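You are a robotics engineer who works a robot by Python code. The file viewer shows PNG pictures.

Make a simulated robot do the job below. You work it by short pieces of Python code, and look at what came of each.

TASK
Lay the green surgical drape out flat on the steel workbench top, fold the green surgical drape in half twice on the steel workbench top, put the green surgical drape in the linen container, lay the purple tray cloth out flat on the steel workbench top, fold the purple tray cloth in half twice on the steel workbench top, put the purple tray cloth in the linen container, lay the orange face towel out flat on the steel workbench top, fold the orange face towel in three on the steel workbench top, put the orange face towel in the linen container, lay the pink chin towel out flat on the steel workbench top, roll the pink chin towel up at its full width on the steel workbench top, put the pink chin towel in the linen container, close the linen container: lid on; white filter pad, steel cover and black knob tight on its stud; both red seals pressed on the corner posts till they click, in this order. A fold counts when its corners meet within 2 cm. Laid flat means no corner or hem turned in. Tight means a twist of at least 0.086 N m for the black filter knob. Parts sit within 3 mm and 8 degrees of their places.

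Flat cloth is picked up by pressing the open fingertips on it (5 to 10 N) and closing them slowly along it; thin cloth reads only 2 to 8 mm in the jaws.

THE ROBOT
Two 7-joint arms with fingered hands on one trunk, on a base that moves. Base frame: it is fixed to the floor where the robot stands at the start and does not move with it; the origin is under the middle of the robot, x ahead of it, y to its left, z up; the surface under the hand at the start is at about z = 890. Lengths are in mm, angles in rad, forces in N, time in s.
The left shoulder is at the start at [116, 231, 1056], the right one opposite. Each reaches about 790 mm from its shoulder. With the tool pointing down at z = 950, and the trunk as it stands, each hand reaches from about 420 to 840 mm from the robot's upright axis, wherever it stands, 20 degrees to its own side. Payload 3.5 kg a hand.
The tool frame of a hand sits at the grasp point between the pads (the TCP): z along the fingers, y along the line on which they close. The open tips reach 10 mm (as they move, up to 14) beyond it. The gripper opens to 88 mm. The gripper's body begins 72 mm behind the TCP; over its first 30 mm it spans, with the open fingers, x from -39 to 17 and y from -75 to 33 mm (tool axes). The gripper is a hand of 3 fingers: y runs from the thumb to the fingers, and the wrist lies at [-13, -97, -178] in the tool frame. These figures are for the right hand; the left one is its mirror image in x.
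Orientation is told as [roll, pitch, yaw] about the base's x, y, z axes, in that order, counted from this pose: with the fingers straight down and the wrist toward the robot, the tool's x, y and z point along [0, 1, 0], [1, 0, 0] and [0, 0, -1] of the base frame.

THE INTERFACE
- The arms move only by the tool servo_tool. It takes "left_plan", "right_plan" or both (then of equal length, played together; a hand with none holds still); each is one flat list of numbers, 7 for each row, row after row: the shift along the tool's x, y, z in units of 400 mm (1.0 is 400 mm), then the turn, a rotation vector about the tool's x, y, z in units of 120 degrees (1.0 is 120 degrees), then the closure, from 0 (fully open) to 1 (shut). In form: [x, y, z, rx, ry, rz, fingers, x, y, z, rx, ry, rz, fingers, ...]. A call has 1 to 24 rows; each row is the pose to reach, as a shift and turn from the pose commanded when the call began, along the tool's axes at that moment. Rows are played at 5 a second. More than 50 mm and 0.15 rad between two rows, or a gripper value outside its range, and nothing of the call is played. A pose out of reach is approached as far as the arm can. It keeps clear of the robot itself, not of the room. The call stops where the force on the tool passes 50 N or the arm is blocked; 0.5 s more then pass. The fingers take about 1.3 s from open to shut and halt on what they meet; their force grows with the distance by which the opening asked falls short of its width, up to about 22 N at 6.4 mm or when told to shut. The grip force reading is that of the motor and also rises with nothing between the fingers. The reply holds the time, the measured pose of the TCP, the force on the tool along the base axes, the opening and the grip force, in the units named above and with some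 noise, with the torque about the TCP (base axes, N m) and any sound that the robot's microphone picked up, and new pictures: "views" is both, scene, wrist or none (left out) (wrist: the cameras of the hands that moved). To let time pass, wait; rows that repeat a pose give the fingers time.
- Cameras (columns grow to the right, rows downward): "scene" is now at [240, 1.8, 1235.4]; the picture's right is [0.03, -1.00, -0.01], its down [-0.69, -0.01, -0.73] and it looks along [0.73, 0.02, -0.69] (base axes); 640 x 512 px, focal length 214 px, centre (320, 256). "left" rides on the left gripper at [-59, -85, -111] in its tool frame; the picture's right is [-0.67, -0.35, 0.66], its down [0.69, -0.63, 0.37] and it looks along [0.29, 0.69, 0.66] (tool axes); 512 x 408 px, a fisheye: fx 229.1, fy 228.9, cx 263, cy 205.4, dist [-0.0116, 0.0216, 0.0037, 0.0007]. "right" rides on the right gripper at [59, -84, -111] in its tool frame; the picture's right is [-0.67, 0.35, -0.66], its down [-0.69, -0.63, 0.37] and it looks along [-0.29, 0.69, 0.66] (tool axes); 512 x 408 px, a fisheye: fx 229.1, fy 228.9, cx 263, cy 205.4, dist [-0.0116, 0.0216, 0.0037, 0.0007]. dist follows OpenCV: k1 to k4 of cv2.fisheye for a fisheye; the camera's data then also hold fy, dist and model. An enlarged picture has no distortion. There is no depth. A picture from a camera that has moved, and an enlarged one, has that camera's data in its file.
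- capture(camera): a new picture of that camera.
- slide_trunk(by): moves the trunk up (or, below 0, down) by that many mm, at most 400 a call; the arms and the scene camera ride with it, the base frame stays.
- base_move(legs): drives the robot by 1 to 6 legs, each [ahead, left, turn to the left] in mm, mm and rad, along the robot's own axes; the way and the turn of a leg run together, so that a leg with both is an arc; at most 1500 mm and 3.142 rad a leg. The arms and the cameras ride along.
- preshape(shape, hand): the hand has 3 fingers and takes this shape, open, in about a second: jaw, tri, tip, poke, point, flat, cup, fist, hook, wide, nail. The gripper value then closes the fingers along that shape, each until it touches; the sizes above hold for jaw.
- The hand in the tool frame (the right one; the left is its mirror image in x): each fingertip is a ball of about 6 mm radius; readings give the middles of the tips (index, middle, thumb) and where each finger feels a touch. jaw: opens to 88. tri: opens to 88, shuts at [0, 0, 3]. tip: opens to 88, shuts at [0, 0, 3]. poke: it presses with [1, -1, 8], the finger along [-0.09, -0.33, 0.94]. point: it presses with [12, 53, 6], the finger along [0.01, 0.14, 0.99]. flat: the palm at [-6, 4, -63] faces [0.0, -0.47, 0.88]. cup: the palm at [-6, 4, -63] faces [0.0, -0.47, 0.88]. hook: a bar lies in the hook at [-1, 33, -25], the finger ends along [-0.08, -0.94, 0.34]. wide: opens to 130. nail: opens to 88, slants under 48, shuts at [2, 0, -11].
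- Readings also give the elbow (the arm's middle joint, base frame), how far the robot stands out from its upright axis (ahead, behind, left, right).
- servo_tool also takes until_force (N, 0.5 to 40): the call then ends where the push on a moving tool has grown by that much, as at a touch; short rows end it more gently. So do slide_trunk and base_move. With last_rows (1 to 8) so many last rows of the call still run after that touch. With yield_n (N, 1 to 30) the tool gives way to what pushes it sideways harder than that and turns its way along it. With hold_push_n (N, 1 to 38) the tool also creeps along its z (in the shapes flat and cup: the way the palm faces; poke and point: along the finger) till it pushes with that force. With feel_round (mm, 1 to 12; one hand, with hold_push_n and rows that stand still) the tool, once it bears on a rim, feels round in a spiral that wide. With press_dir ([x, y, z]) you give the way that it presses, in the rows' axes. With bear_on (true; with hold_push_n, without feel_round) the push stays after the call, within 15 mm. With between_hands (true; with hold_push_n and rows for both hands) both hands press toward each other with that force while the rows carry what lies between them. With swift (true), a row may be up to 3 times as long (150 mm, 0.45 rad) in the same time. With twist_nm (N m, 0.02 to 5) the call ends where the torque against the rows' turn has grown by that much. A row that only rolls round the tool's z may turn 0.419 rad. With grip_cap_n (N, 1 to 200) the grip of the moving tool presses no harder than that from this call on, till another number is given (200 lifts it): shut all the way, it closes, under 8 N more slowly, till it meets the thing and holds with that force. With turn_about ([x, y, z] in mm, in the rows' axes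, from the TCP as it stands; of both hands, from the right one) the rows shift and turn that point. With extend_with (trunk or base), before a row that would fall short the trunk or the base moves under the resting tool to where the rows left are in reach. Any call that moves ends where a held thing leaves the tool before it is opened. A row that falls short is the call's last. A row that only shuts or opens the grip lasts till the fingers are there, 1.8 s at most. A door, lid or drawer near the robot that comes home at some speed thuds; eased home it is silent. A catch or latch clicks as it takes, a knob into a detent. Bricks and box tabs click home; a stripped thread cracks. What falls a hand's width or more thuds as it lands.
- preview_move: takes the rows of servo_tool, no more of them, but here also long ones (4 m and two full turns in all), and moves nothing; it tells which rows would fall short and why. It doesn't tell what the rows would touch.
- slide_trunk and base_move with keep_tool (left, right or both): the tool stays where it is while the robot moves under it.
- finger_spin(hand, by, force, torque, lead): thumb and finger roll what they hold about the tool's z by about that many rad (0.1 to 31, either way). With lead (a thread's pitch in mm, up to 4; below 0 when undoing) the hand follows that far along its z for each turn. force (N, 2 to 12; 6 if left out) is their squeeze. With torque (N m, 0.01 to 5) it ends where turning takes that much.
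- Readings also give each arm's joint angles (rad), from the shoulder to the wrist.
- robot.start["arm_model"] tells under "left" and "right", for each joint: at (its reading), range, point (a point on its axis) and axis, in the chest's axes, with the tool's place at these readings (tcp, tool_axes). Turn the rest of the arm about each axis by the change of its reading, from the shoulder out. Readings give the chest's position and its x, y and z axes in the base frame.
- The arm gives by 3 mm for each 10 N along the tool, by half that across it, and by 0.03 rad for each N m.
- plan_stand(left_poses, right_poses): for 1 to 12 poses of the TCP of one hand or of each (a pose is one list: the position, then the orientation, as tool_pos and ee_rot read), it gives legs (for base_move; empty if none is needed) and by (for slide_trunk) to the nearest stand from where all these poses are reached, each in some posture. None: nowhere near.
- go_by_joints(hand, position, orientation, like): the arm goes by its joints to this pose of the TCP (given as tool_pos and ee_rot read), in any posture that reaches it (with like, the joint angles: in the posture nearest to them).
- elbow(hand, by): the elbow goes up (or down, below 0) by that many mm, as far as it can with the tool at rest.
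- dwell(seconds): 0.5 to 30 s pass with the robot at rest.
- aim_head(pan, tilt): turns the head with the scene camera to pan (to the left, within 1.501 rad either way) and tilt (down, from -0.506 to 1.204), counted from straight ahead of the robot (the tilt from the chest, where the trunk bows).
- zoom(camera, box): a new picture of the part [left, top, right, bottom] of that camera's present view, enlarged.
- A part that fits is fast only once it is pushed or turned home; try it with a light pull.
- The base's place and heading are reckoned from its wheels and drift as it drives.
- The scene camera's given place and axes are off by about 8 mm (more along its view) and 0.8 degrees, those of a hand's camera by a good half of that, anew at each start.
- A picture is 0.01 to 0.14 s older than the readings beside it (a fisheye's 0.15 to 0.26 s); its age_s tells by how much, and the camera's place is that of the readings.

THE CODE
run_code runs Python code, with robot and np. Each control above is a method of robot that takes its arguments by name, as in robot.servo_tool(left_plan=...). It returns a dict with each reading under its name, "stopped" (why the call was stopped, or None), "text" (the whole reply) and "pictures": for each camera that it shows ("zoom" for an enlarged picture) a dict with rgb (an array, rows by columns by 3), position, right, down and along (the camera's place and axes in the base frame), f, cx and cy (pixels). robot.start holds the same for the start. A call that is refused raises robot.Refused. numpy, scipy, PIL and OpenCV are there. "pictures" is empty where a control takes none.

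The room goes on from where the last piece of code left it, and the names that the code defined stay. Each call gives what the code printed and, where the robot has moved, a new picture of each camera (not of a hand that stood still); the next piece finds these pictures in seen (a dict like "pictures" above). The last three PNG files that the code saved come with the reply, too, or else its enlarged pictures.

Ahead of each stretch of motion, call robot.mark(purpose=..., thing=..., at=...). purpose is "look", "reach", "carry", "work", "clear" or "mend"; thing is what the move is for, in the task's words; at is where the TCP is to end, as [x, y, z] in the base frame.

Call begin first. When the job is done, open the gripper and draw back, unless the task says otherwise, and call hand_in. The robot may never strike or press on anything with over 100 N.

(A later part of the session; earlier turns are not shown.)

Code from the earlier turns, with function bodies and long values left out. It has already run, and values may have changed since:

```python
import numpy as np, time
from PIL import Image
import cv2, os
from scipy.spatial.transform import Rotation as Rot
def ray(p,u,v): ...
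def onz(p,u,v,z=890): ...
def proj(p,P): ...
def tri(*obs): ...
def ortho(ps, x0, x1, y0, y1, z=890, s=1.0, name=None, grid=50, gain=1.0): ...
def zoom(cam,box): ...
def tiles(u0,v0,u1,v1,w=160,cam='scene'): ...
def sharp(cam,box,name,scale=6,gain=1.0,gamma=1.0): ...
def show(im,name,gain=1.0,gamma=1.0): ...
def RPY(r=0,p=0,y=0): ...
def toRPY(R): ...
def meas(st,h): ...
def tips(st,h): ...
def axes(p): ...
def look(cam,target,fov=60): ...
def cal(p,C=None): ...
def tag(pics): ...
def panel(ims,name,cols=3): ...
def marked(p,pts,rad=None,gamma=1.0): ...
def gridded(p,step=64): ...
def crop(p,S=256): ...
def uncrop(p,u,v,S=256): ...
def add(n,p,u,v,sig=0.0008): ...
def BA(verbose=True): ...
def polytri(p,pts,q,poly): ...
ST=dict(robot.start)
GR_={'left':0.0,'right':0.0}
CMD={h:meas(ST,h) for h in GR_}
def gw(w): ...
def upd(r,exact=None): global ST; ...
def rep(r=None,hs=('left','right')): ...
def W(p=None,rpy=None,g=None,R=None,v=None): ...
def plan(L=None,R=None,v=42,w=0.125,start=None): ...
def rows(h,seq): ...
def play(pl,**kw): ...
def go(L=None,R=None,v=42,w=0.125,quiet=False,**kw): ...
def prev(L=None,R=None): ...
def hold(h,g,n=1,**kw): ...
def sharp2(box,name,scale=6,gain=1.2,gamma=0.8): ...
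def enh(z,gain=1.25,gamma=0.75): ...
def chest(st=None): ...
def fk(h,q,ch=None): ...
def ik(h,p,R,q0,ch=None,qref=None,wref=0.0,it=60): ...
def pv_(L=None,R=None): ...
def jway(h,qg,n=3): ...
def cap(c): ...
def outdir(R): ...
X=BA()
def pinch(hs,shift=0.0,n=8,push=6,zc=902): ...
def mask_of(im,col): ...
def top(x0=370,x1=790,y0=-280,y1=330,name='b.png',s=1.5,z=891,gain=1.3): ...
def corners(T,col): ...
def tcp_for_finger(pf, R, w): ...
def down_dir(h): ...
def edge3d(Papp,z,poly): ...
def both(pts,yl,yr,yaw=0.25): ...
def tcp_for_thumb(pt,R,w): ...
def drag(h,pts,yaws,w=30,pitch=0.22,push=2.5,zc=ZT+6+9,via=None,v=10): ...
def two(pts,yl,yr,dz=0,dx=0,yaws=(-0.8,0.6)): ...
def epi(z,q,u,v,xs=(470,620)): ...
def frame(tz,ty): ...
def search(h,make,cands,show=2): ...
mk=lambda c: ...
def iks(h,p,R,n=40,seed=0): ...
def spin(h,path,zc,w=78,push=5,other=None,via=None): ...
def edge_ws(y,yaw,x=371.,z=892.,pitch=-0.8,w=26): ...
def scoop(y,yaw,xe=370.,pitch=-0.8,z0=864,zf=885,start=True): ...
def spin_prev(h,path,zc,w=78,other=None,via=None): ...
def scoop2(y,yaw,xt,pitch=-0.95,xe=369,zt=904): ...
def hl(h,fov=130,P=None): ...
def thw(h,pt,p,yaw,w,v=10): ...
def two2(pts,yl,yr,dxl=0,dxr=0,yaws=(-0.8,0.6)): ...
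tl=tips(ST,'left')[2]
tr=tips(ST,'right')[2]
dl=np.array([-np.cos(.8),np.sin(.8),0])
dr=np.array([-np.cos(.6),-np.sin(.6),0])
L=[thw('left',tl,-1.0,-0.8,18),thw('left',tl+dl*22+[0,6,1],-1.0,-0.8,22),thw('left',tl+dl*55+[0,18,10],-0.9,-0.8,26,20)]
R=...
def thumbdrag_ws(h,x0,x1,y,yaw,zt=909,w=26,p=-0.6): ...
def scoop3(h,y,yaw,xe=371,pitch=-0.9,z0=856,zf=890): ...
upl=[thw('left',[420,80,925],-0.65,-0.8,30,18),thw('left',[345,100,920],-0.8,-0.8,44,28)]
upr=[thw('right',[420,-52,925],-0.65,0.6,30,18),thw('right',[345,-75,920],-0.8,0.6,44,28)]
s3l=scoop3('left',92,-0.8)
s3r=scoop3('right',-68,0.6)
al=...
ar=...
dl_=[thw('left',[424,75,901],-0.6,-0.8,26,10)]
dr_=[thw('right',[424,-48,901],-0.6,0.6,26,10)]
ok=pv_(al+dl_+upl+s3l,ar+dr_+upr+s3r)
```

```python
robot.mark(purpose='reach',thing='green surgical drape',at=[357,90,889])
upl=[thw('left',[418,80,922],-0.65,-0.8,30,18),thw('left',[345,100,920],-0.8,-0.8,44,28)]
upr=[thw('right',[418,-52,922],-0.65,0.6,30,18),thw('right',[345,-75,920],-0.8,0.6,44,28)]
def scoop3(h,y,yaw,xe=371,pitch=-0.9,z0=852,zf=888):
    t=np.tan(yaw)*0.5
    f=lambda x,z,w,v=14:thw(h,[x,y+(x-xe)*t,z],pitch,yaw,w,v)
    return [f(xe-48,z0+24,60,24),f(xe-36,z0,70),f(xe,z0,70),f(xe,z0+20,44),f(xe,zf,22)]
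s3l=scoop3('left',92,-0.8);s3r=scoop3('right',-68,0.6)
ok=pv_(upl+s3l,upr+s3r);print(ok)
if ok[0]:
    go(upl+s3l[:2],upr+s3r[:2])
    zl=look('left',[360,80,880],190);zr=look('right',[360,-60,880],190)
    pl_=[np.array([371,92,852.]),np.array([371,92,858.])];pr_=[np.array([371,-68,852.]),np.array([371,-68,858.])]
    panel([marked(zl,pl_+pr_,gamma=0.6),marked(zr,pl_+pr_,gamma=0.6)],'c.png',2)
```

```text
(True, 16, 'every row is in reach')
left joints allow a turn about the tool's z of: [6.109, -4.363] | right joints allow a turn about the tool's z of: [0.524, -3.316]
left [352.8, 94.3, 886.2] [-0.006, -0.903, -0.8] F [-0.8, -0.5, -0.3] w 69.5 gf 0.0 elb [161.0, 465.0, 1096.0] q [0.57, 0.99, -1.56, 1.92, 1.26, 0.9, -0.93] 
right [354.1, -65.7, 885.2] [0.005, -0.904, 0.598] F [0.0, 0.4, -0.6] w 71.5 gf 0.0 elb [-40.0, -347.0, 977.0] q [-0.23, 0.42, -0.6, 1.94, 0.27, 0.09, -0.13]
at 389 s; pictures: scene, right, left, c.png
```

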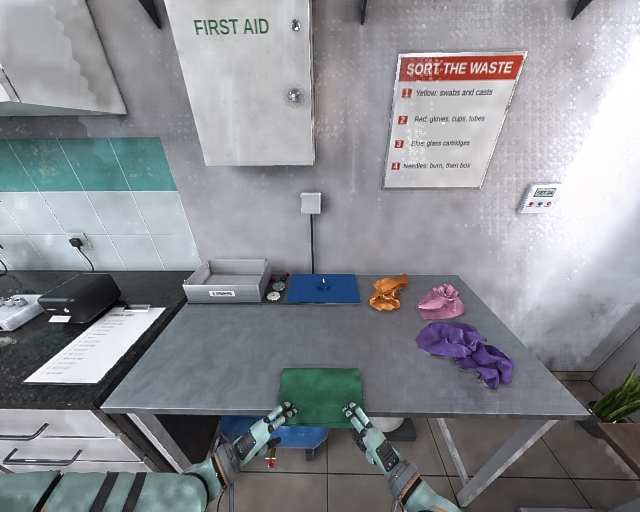

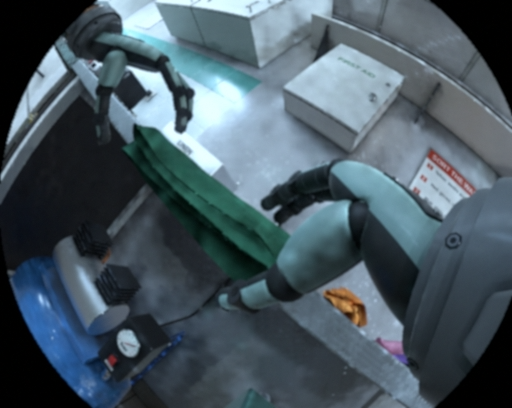

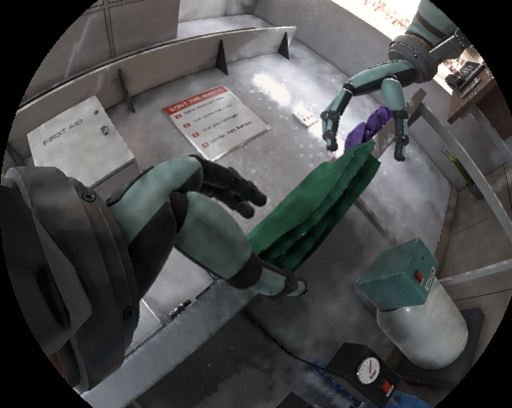

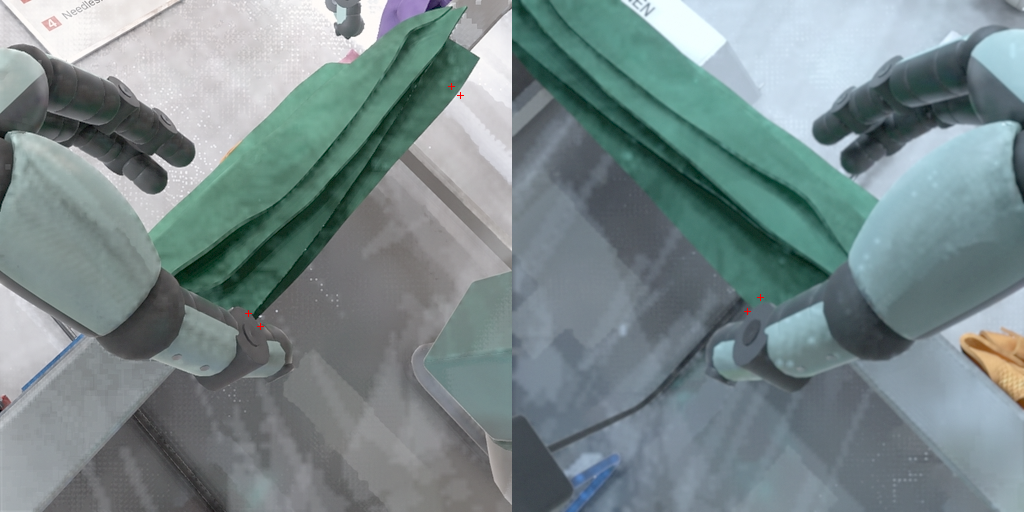

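```python
def scoop4(h,y,yaw,xe=371,pitch=-1.0,z0=842,zf=888):
    t=np.tan(yaw)*0.5
    f=lambda x,z,w,v=12:thw(h,[x,y+(x-xe)*t,z],pitch,yaw,w,v)
    return [f(xe-30,z0,80),f(xe+2,z0,80),f(xe+1,z0+24,54),f(xe,zf,30)]
s4l=scoop4('left',90,-0.8);s4r=scoop4('right',-68,0.6)
ok=pv_(s4l,s4r);print(ok)
if ok[0]:
    go(s4l,s4r)
    zl=hl('left',150);zr=hl('right',150)
    ol=look('right',CMD['left'][0],100);orr=look('left',CMD['right'][0],100)
    panel([marked(z,[],gamma=0.6) for z in (zl,zr,ol,orr)],'a.png',2)
    T=top(320,600,-160,200,name='b.png',s=2.5)
```

```text
(True, 9, 'every row is in reach')
left joints allow a turn about the tool's z of: [6.283, -4.189] | right joints allow a turn about the tool's z of: [0.524, -3.491]
left [378.8, 82.9, 907.4] [-0.001, -1.002, -0.804] F [-0.6, -0.2, -0.6] w 31.8 gf 1.6 elb [173.0, 455.0, 1097.0] q [0.61, 0.96, -1.53, 1.88, 1.19, 0.95, -0.87] 
right [377.9, -61.3, 905.9] [-0.005, -1.0, 0.604] F [-0.3, -0.3, -0.3] w 31.6 gf 2.0 elb [-17.0, -343.0, 973.0] q [-0.16, 0.41, -0.59, 1.9, 0.26, 0.18, -0.13]
at 391 s; pictures: scene, right, left, a.png, b.png
```

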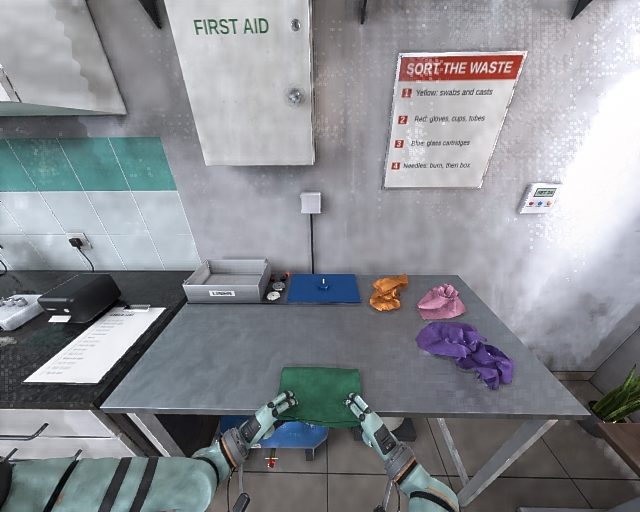

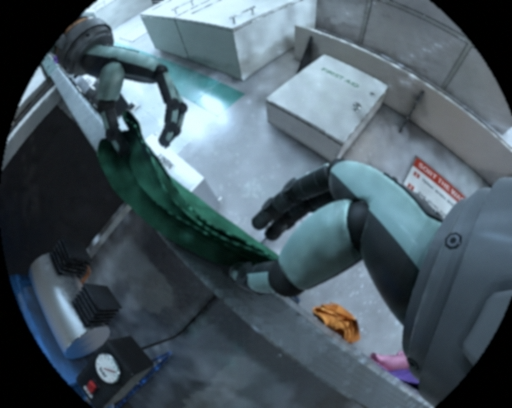

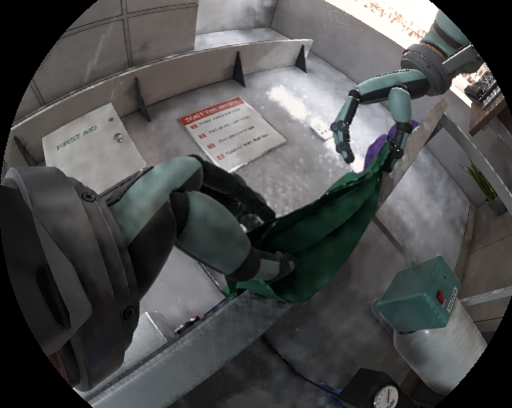

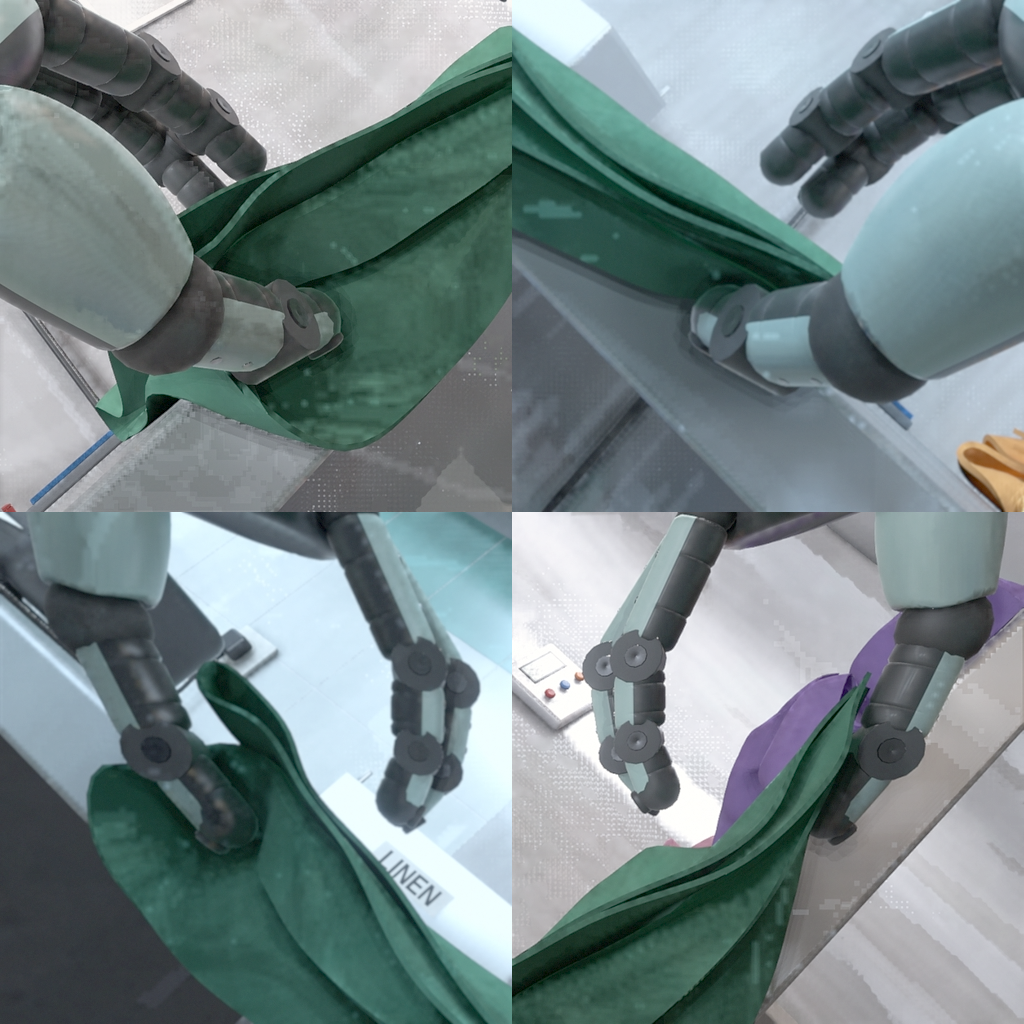

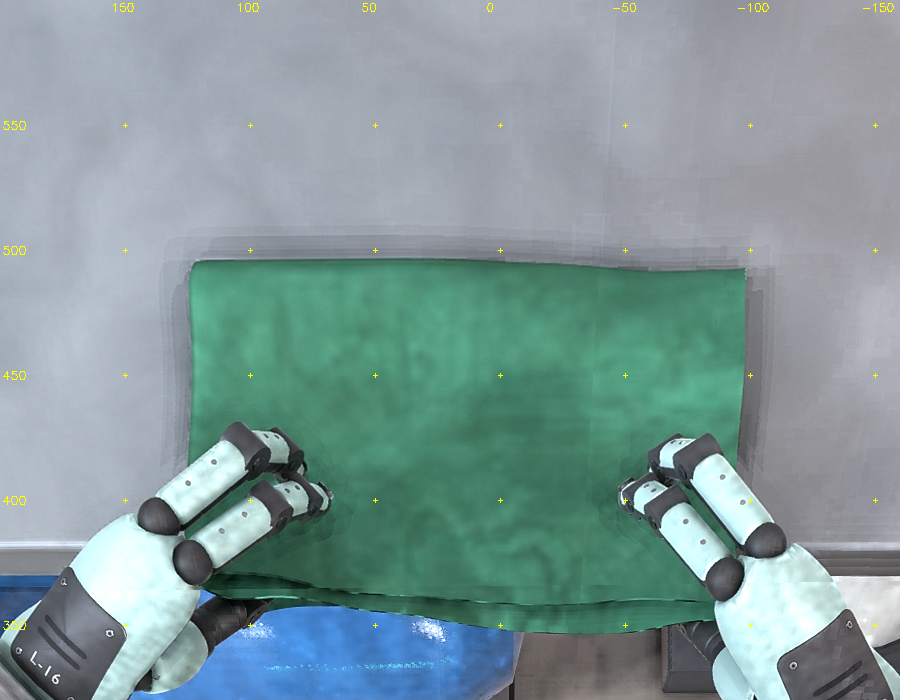

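```python
robot.mark(purpose='mend',thing='green surgical drape',at=[400,75,872])
Rw=[thw('right',[371,-68,889],-1.0,0.6,16),thw('right',[371,-68,890],-1.0,0.6,5)];Rw[-1]['g']=1
Lw=[thw('left',[342,108,884],-1.05,-0.8,46,14),thw('left',[338,108,828],-1.1,-0.8,88,18)]
ok=pv_(Lw,Rw);print(ok)
if ok[0]:
    go(Lw,Rw)
    zl=look('left',[370,90,855],170);ol=look('right',[370,90,860],100)
    pts=[np.array([x,90,z]) for x,z in [(383,828),(383,862),(383,889)]]
    panel([marked(z,pts,gamma=0.6) for z in (zl,ol)],'a.png',2)
```

```text
(True, 8, 'every row is in reach')
left joints allow a turn about the tool's z of: [6.283, -2.793] | right joints allow a turn about the tool's z of: [0.524, -3.491]
left [353.9, 94.1, 874.7] [-0.009, -1.102, -0.798] F [0.0, 0.3, -0.3] w 82.0 gf 0.1 elb [155.0, 443.0, 1066.0] q [0.5, 0.89, -1.55, 1.72, 0.9, 1.14, -0.79] 
right [372.2, -65.0, 898.8] [-0.004, -1.006, 0.604] F [0.6, 0.4, 3.8] w 0.1 gf 13.1 elb [-21.0, -349.0, 972.0] q [-0.17, 0.42, -0.6, 1.88, 0.25, 0.22, -0.14]
at 394 s; pictures: scene, right, left, a.png
```

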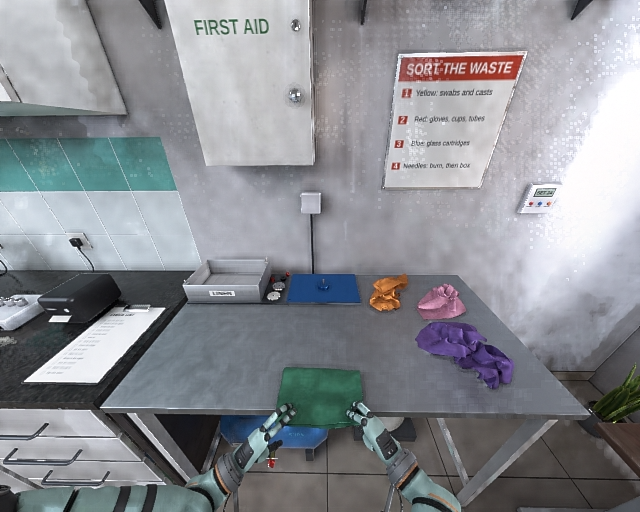

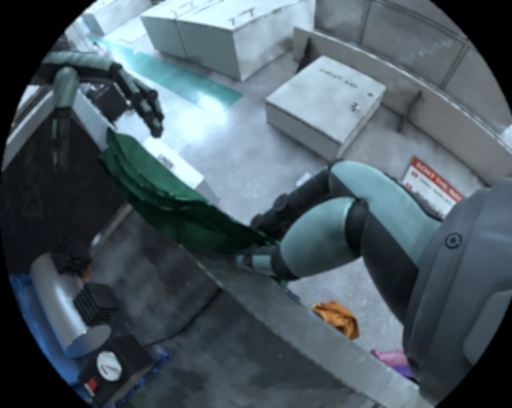

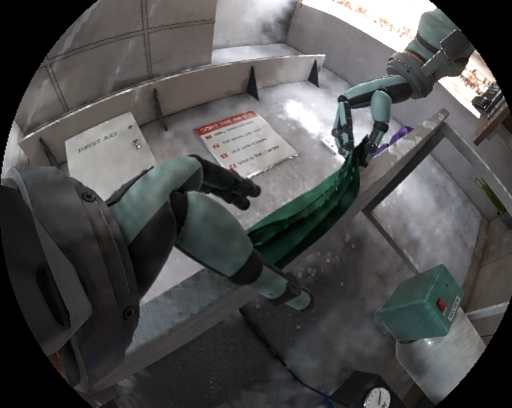

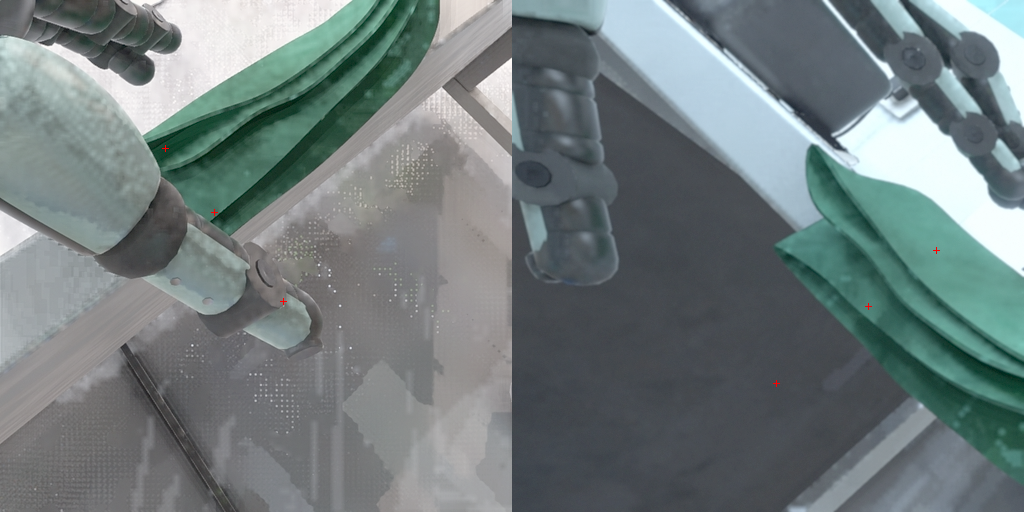

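```python
Lw=[thw('left',[391,84,832],-1.1,-0.8,88,14),thw('left',[388,86,843],-1.1,-0.8,80,8),thw('left',[376,90,856],-1.1,-0.8,64,8),thw('left',[369,92,874],-1.05,-0.8,46,10),thw('left',[370,91,888],-1.0,-0.8,30,10)]
ok=pv_(Lw);print(ok)
if ok[0]:
    go(Lw)
    zl=hl('left',150);ol=look('right',CMD['left'][0],100)
    panel([marked(z,[],gamma=0.6) for z in (zl,ol)],'a.png',2)
```

```text
(True, 11, 'every row is in reach')
left joints allow a turn about the tool's z of: [6.283, -4.189]
left [378.4, 84.0, 906.2] [-0.006, -0.998, -0.794] F [0.0, 0.4, -1.4] w 31.1 gf 0.4 elb [171.0, 457.0, 1095.0] q [0.59, 0.96, -1.52, 1.88, 1.19, 0.94, -0.87]
at 401 s; pictures: scene, left, a.png
```

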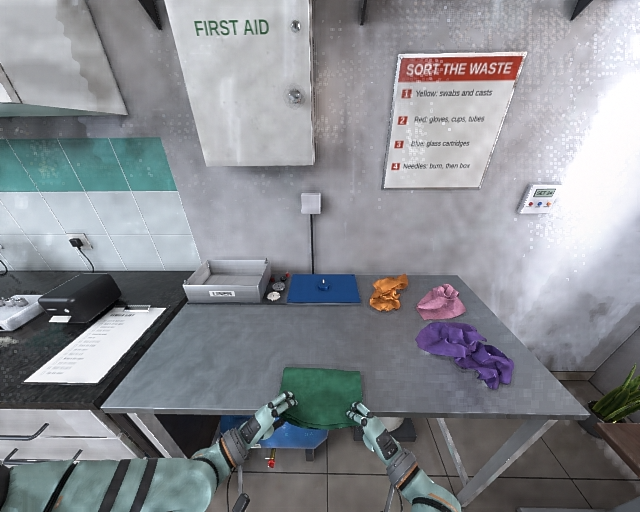

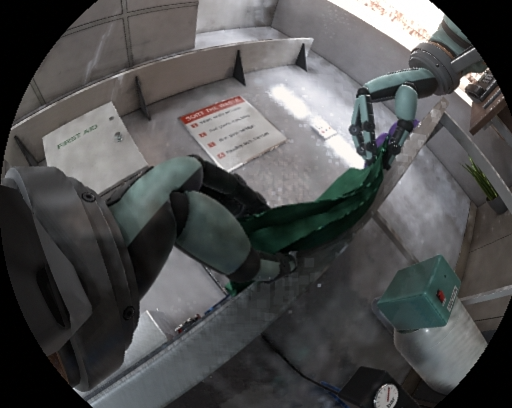

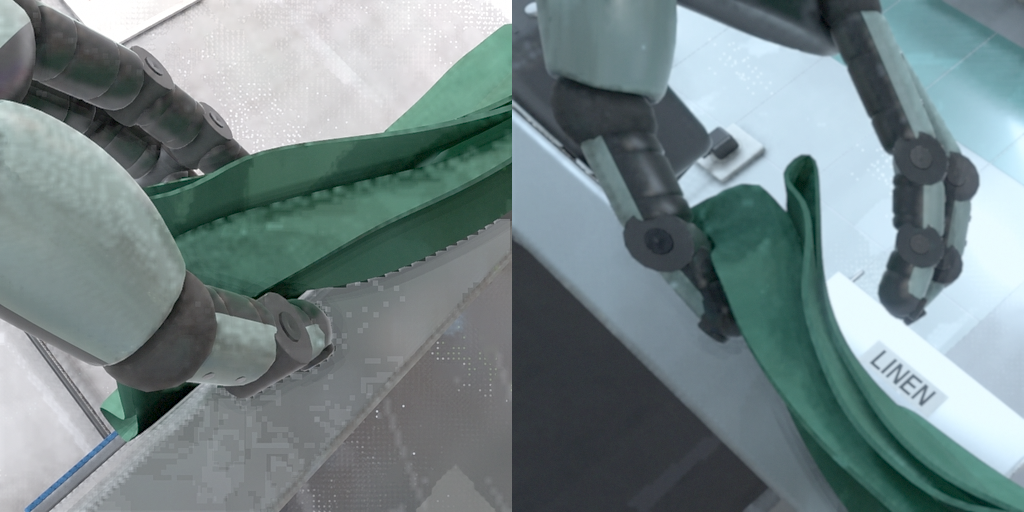

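```python
robot.mark(purpose='carry',thing='green surgical drape',at=[520,10,1130])
Lw=[thw('left',[370,91,890],-0.95,-0.8,18),thw('left',[370,91,892],-0.95,-0.8,5)];Lw[-1]['g']=1
go(Lw,quiet=True);hold('left',1,2)
yl,yr=CMD['left'][0][1],CMD['right'][0][1];print(yl,yr)
L=[W([395,yl,945],[0,-0.8,-0.8]),W([450,yl-1,1020],[0,-0.6,-0.7]),W([520,yl-1,1130],[0,-0.5,-0.6])]
R=[W([395,yr,945],[0,-0.8,0.6]),W([450,yr+1,1020],[0,-0.6,0.6]),W([520,yr+1,1130],[0,-0.5,0.6])]
ok=pv_(L,R);print(ok)
if ok[0]:
    go(L,R,v=32)
    zl=look('left',[520,0,1070],300);zr=look('right',[520,20,1070],300)
    panel([marked(z,[],gamma=0.6) for z in (zl,zr)],'a.png',2)
    print([k for k in ST]);print(ST.get('stands out'))
```

```text
left joints allow a turn about the tool's z of: [6.283, -4.363]
left [373.5, 88.2, 902.8] [-0.004, -0.95, -0.805] F [0.7, -2.2, 2.9] w 0.1 gf 13.0 elb [173.0, 462.0, 1103.0] q [0.59, 0.98, -1.52, 1.9, 1.24, 0.89, -0.87] 
88.58660453882185 -66.34710092045195
(True, 8, 'every row is in reach')
left joints allow a turn about the tool's z of: [4.712, -0.349] | right joints allow a turn about the tool's z of: [1.047, -4.712]
left [522.0, 88.2, 1130.3] [-0.006, -0.502, -0.601] F [0.4, -2.6, 0.0] w 0.1 gf 12.9 elb [263.0, 382.0, 1424.0] q [2.08, 1.05, -2.23, 2.08, 2.86, 0.59, -1.0] 
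right [519.8, -63.0, 1128.9] [0.008, -0.501, 0.601] F [-0.2, 3.5, -0.2] w 0.1 gf 13.1 elb [234.0, -303.0, 1036.0] q [0.66, 0.32, -0.23, 2.05, 0.99, -1.56, 0.6] 
['stopped', 'text', 'clock', 'left_tool_pos', 'left_ee_rot', 'left_force', 'left_torque', 'left_grip_width', 'left_grasp_force', 'left_shape', 'left_fingertips', 'left_joint angles', 'left_elbow', 'right_tool_pos', 'right_ee_rot', 'right_force', 'right_torque', 'right_grip_width', 'right_grasp_force', 'right_shape', 'right_fingertips', 'right_joint angles', 'right_elbow', 'trunk travel left (down, up)', 'robot x, y, heading', 'stands out', 'chest position', 'chest axes', 'head pan, tilt', 'pictures', 'arm_model', "left joints allow a turn about the tool's z of", 'left_mean force', 'right_mean force', "right joints allow a turn about the tool's z of", 'left hand out of reach, approached as far as the arm can', 'right hand out of reach, approached as far as the arm can', 'stopped in row 5 (right hand)']
[551.0, 230.0, 457.0, 368.0]
at 406 s; pictures: scene, right, left, a.png
```

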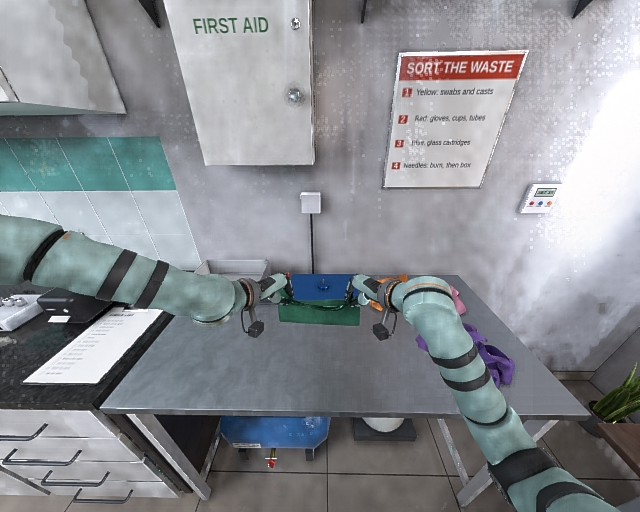

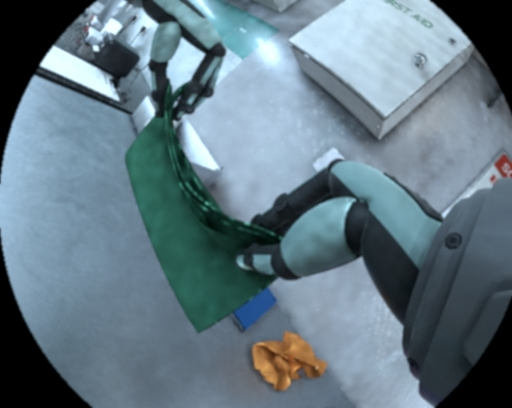

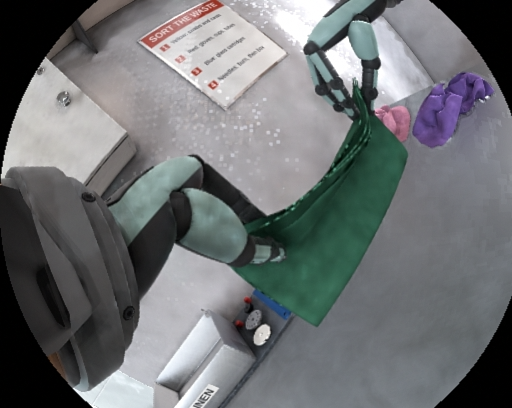

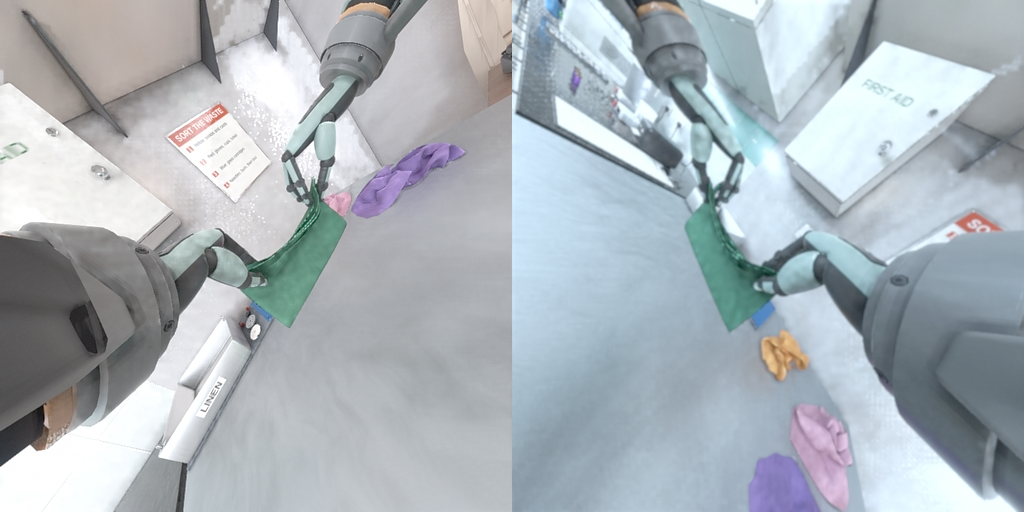

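```python
b=cal(cap('scene'));l=cal(cap('left'));r_=cal(cap('right'))
print('bottom L',tri((b,279,321),(l,316,326),(r_,126,158)))
print('bottom R',tri((b,360,325),(l,408,150),(r_,198,332)))
print({k:np.round(v,1).tolist() for k,v in X.items()} if isinstance(X,dict) else X)
def poses(pts,y,yaw): return [[x,y,z,0,p,yaw] for x,z,p in pts]
pts=[(920,1130,-0.55),(930,1020,-0.55),(870,960,-0.4),(838,925,-0.25)]
r=robot.plan_stand(left_poses=poses(pts,488,-0.5),right_poses=poses(pts,336,0.5));print(r['text'])
for pl_ in (-0.5,-0.7):
  print(pv_([W([700,87,1130],[0,pl_,-0.6])],[W([700,-62,1130],[0,pl_,0.6])]))
```

```text
bottom L (array([ 537.7,  125.3, 1036.5]), [1.8, 1.7, 1.0])
bottom R (array([ 515.9,  -92.3, 1045.6]), [1.8, 0.3, 1.7])
{'l0': [610.8, 101.0, 1138.4], 'l1': [611.5, 114.4, 1137.0], 'l2': [511.2, 105.9, 1138.8], 'r0': [533.5, -274.8, 1161.7], 'r1': [534.3, -289.6, 1161.7], 'r2': [435.4, -280.2, 1163.1], 'A': [549.1, -144.2, 943.8], 'B': [489.4, -218.3, 892.5], 'c1': [771.0, 153.9, 900.8], 'c2': [969.9, -145.5, 900.8], 'c3': [769.9, -145.2, 900.8], 'cov': [859.5, 201.2, 913.6], 'gNL': [396.2, 238.7, 891.3], 'gNR': [403.9, -186.6, 890.2], 'h1': [781.7, 143.9, 900.8], 'h2': [959.9, -135.0, 900.8], 'pad': [795.5, 210.8, 911.6], 'pink': [687.3, -367.8, 891.0], 'gFL': [683.6, 248.9, 892.0], 'gFR': [695.8, -188.0, 892.0]}
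legs: [[225.0, 300.0, 0.0]]
by: -200.0
(True, 6, 'every row is in reach')
(True, 6, 'every row is in reach')
at 407 s; pictures: scene
```

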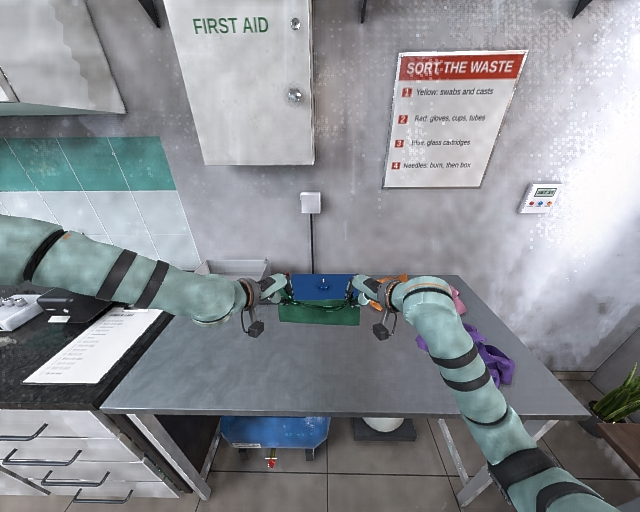

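```python
print(robot.start['chest position'],robot.start['chest axes'],robot.start['stands out'],robot.start['trunk travel left (down, up)'])
print(ST['chest position'],ST['chest axes'])
c0=np.array(robot.start['chest position'],float);C0=np.array(robot.start['chest axes'],float).T
def reach(h,p,rpy,bx,by,c=c0,C=C0,q0=None):
    q0=q0 if q0 is not None else [1.2,0.2,-0.4,0.8,1.0,-1.0,0.5]
    q,e,a=ik(h,np.array(p,float),RPY(*rpy),np.array(q0),ch=(c+[bx,by,0],C));return np.round(q,2).tolist(),round(e,1),round(a,3)
for bx in (80,110,140):
    for x,z,p in [(920,1130,-0.55),(930,1020,-0.55),(930,1020,-0.75),(838,925,-0.25)]:
        print(bx,(x,z,p),reach('right',[x,336,z],[0,p,0.4],bx,412))
q=sharp2([260,260,380,340],'a.png',scale=6)
zl=look('left',[525,40,1085],170);zr=look('right',[525,-10,1085],170)
panel([marked(z,[],gamma=0.6) for z in (zl,zr)],'b.png',2)
```

```text
[58.0, -0.3, 1042.1] [[0.9599, 0.0002, -0.2802], [0.0, 1.0, 0.0007], [0.2802, -0.0006, 0.9599]] [626.0, 237.0, 424.0, 546.0] [-128.0, 326.0]
[-12.3, 0.4, 1253.6] [[0.9989, 0.0, -0.0465], [-0.0001, 1.0, -0.0006], [0.0465, 0.0006, 0.9989]]
80 (920, 1130, -0.55) ([2.07, 0.36, -0.23, 0.2, 1.05, -0.89, -0.04], np.float64(5.1), np.float64(0.02))
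80 (930, 1020, -0.55) ([1.79, 0.36, -0.35, 0.44, 1.07, -0.8, 0.02], np.float64(0.1), np.float64(0.0))
80 (930, 1020, -0.75) ([1.6, 0.42, -0.39, 0.75, 0.93, -0.62, 0.13], np.float64(0.0), np.float64(0.0))
80 (838, 925, -0.25) ([1.45, 0.45, -0.41, 1.11, 1.06, -1.37, 0.57], np.float64(0.0), np.float64(0.0))
110 (920, 1130, -0.55) ([1.86, 0.45, -0.31, 0.71, 1.06, -1.15, 0.31], np.float64(0.0), np.float64(0.0))
110 (930, 1020, -0.55) ([1.61, 0.44, -0.36, 0.87, 0.97, -0.99, 0.32], np.float64(0.0), np.float64(0.0))
110 (930, 1020, -0.75) ([1.48, 0.45, -0.34, 1.04, 0.81, -0.77, 0.34], np.float64(0.0), np.float64(0.0))
110 (838, 925, -0.25) ([1.38, 0.49, -0.42, 1.31, 1.08, -1.47, 0.7], np.float64(0.0), np.float64(0.0))
140 (920, 1130, -0.55) ([1.75, 0.5, -0.31, 1.0, 1.06, -1.3, 0.5], np.float64(0.0), np.float64(0.0))
140 (930, 1020, -0.55) ([1.51, 0.47, -0.34, 1.12, 0.94, -1.13, 0.47], np.float64(0.0), np.float64(0.0))
140 (930, 1020, -0.75) ([1.38, 0.46, -0.3, 1.25, 0.76, -0.9, 0.45], np.float64(0.0), np.float64(0.0))
140 (838, 925, -0.25) ([1.32, 0.54, -0.43, 1.48, 1.11, -1.56, 0.82], np.float64(0.0), np.float64(0.0))
at 407 s; pictures: a.png, b.png
```

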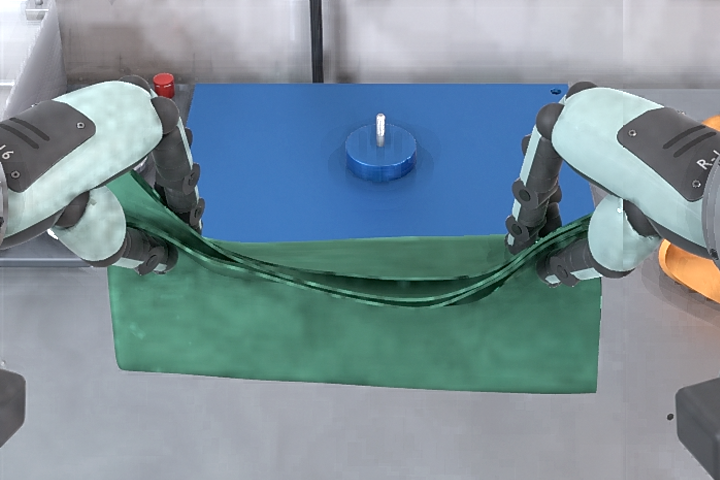

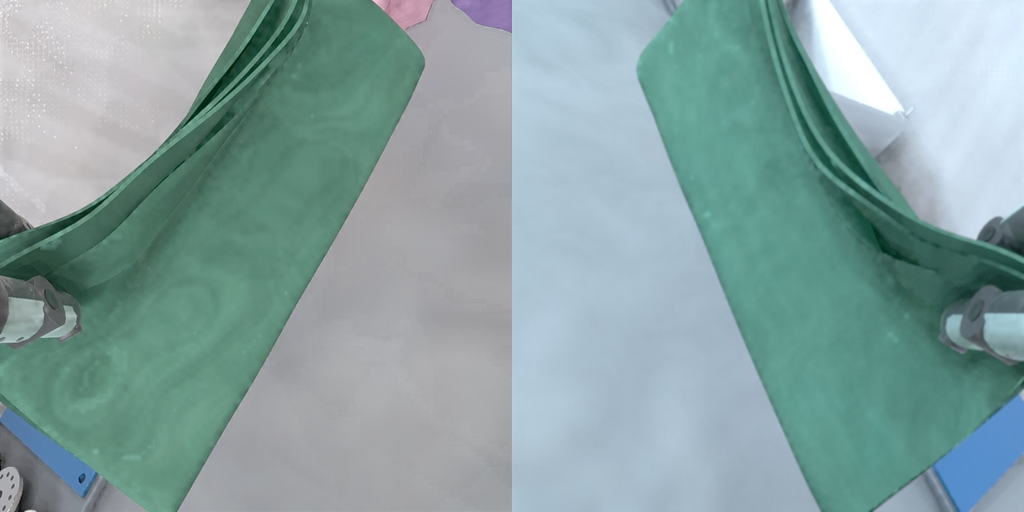

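```python
b=cap('scene');l=cap('left');r_=cap('right')
pts=[CMD[h][0]-[0,0,d] for h in('left','right') for d in (0,30,60,90,120)]
zl=look('left',[525,10,1080],260);zr=look('right',[525,10,1080],260)
panel([marked(z,pts,gamma=0.7) for z in (zl,zr)],'a.png',2)
print(l['age_s'] if 'age_s' in l else None, ST['clock'])
```

```text
0.235 405.8
at 407 s; pictures: a.png
```

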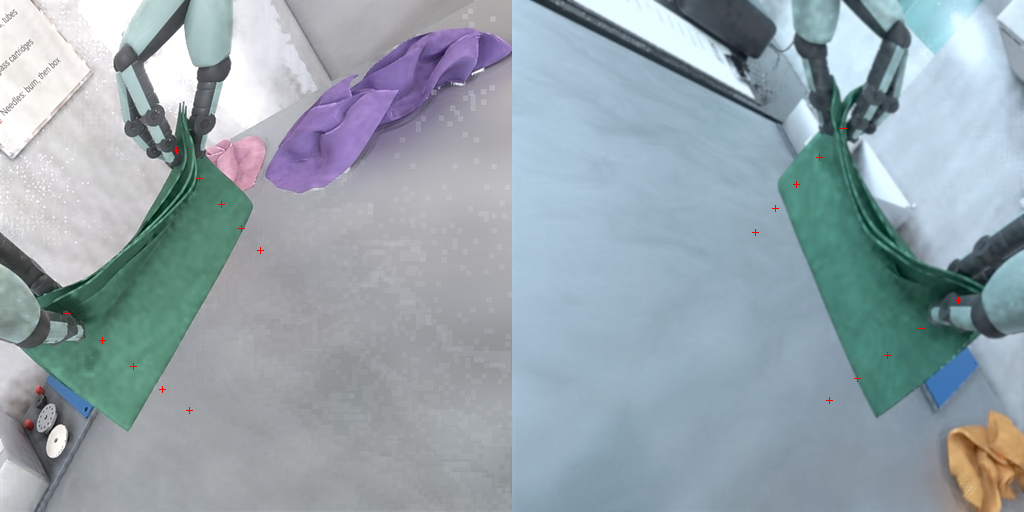

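```python
HEAD0=list(ST['head pan, tilt']);print(HEAD0)
robot.mark(purpose='look',thing='floor beside the linen container',at=[520,12,1130])
r=upd(robot.aim_head(pan=1.2,tilt=1.15))
p=r['pictures']['scene'];p['cam']='scene';p['B']=axes(p)
pts=[np.array([x,y,0.]) for x in(-240,0,240,350) for y in(280,500,700)]
Image.fromarray(cv2.resize(marked(p,pts,gamma=0.8),None,fx=1.6,fy=1.6)).save('a.png')
```

```text
[0.026, 0.473]
at 409 s; pictures: scene, a.png
```

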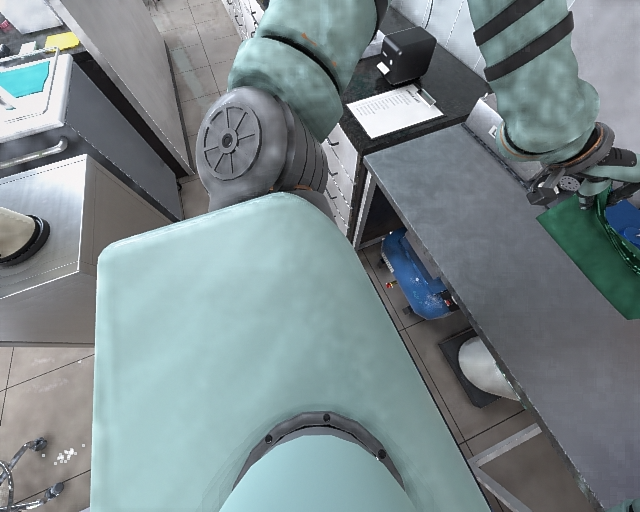

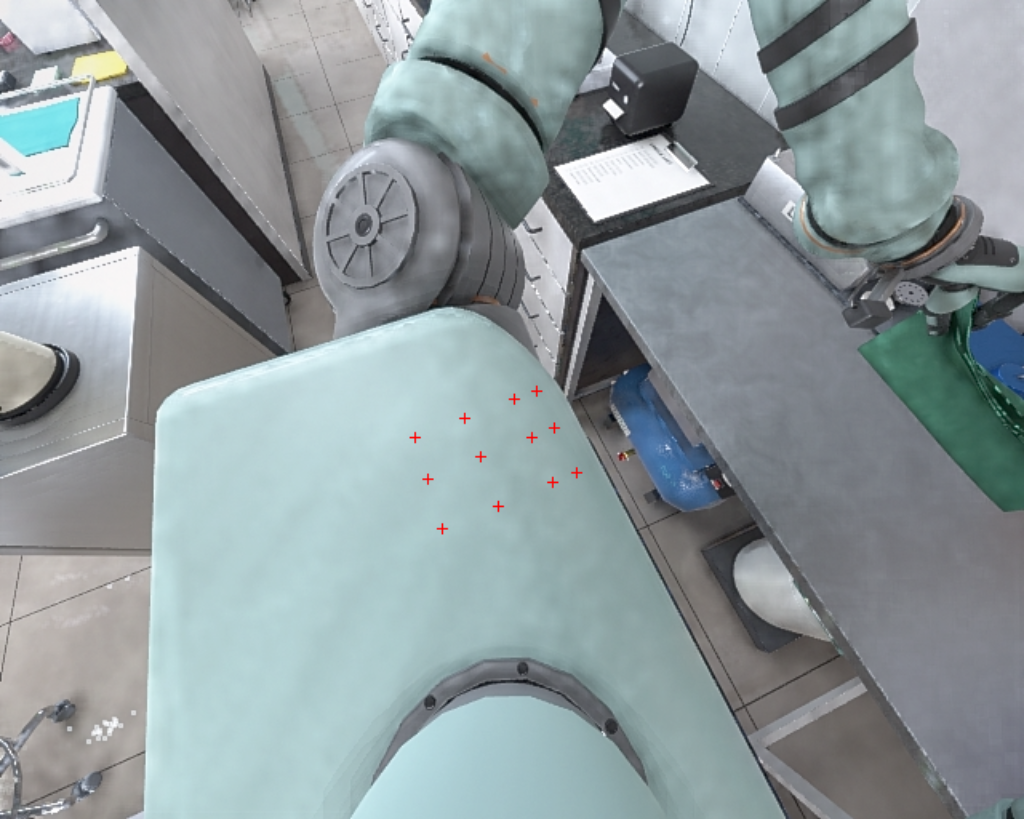

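```python
q=cal(p)
for n,(u,v,z) in dict(boxfloor1=(0,343,0),boxfloor2=(95,345,0),cart=(181,220,0),cab=(192,176,0),tablecorner=(364,157,889),leg=(356,247,0),ctop=(362,154,900),comp=(402,316,0),comp2=(378,265,0),valve=(388,285,100),box_top=(87,155,800),box_top2=(79,270,800),box_top3=(87,155,600),box_top4=(79,270,600),h1=(329,140,780),h2=(329,172,600),h3=(329,196,420),h4=(335,218,250)).items(): print(n,onz(q,u,v,z).round())
z=sharp2([300,90,440,290],'a.png',scale=4)
```

```text
boxfloor1 [-1981.   906.     0.]
boxfloor2 [-1369.   645.     0.]
cart [-715. 1398.    0.]
cab [-560. 1839.    0.]
tablecorner [382. 568. 889.]
leg [482. 617.   0.]
ctop [375. 573. 900.]
comp [537.  59.   0.]
comp2 [563. 429.   0.]
valve [520. 258. 100.]
box_top [-643. 1166.  800.]
box_top2 [-645.  589.  800.]
box_top3 [-856. 1514.  600.]
box_top4 [-859.  757.  600.]
h1 [359. 823. 780.]
h2 [356. 820. 600.]
h3 [352. 814. 420.]
h4 [371. 762. 250.]
at 409 s; pictures: a.png
```

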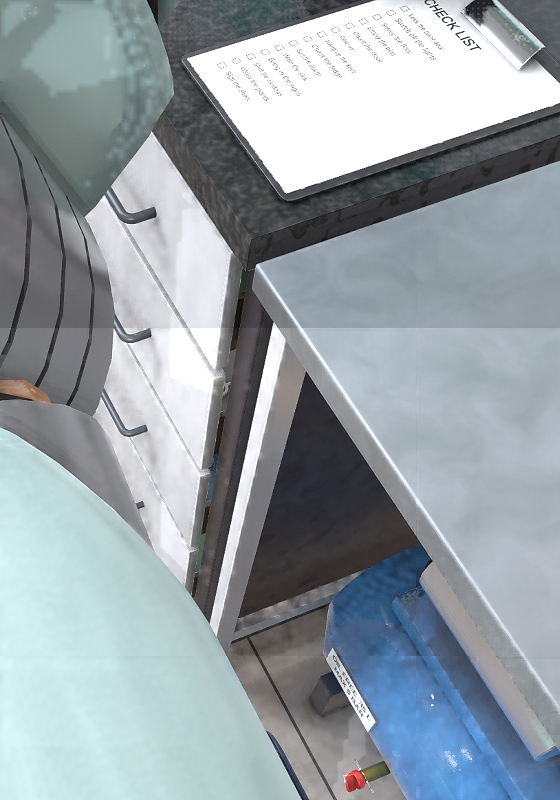

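```python
robot.mark(purpose='carry',thing='green surgical drape',at=[810,410,1140])
upd(robot.aim_head(pan=HEAD0[0],tilt=HEAD0[1]))
go([W([700,86,1140],[0,-0.62,-0.6])],[W([700,-62,1140],[0,-0.62,0.6])],v=36)
def rel_save():
    x,y,a=ST['robot x, y, heading'];Rz=Rot.from_euler('z',a).as_matrix()
    return {h:(Rz.T@(CMD[h][0]-[x,y,0]),Rz.T@CMD[h][1]) for h in CMD}
def drive(legs,**kw):
    r=upd(robot.base_move(legs=legs,**kw));rep(r);print('base',ST['robot x, y, heading']);return r
r=drive([[105,395,0]])
```

```text
left joints allow a turn about the tool's z of: [0.873, -0.349] | right joints allow a turn about the tool's z of: [2.094, -0.873]
left [700.6, 86.5, 1140.3] [0.002, -0.616, -0.6] F [0.0, -1.2, -0.4] w 0.1 gf 12.6 elb [320.0, 336.0, 1329.0] q [1.74, 0.81, -1.89, 1.24, 2.44, 0.11, -0.48] 
right [700.6, -65.2, 1141.2] [-0.004, -0.612, 0.601] F [-0.7, 1.1, -0.4] w 0.1 gf 13.1 elb [305.0, -271.0, 1116.0] q [1.02, 0.29, -0.19, 1.21, 1.02, -0.98, 0.03] 
left [806.5, 479.9, 1140.9] [0.003, -0.618, -0.598] F [0.5, -2.0, 0.4] w 0.1 gf 13.0 elb [430.0, 735.0, 1331.0] q [1.74, 0.8, -1.88, 1.24, 2.44, 0.11, -0.48] 
right [807.3, 328.6, 1140.5] [-0.004, -0.614, 0.599] F [0.5, 2.1, 0.1] w 0.1 gf 12.6 elb [416.0, 127.0, 1120.0] q [1.02, 0.29, -0.19, 1.21, 1.01, -0.97, 0.03] 
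base [106.2, 394.2, 0.003]
at 415 s; pictures: scene, right, left
```

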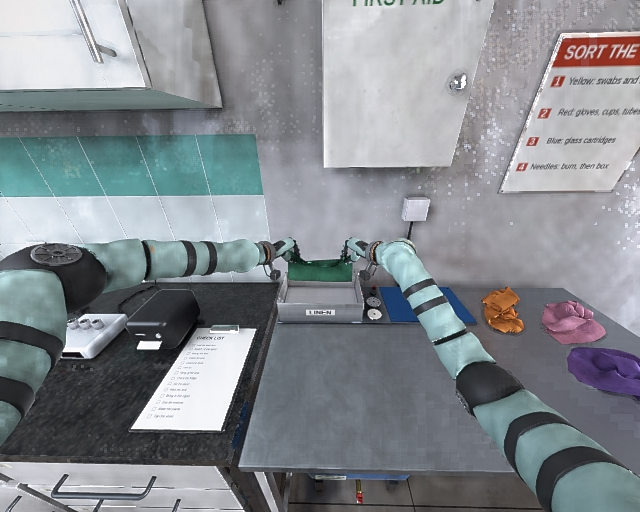

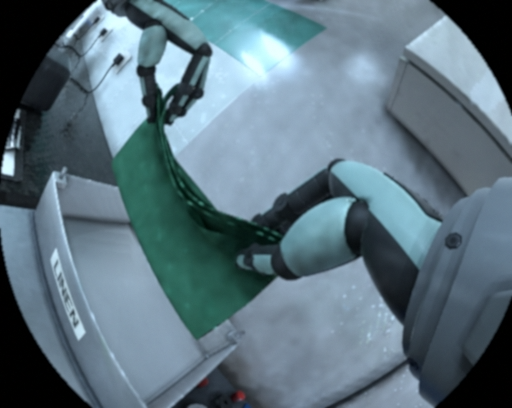

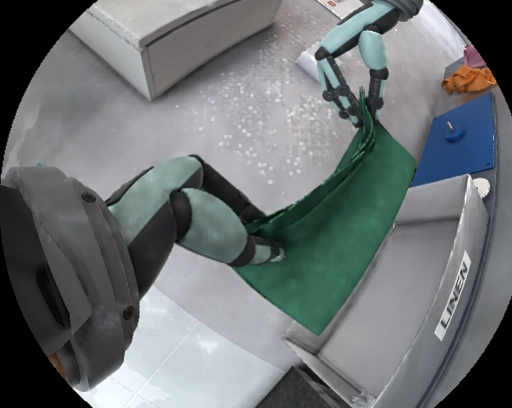

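```python
zs=look('scene',[870,410,950],110);zl=look('left',[860,400,950],270);zr=look('right',[860,410,950],270)
up=lambda z,g=1.0,s=2:cv2.resize(marked(z,[],gamma=g),None,fx=s,fy=s,interpolation=cv2.INTER_CUBIC)
Image.fromarray(up(zs,1.3)).save('a.png');Image.fromarray(up(zl,1.3)).save('b.png');Image.fromarray(up(zr,1.3)).save('c.png')
print(zs['rgb'].shape,zl['rgb'].shape)
```

```text
(512, 640, 3) (512, 512, 3)
at 416 s; pictures: a.png, b.png, c.png
```

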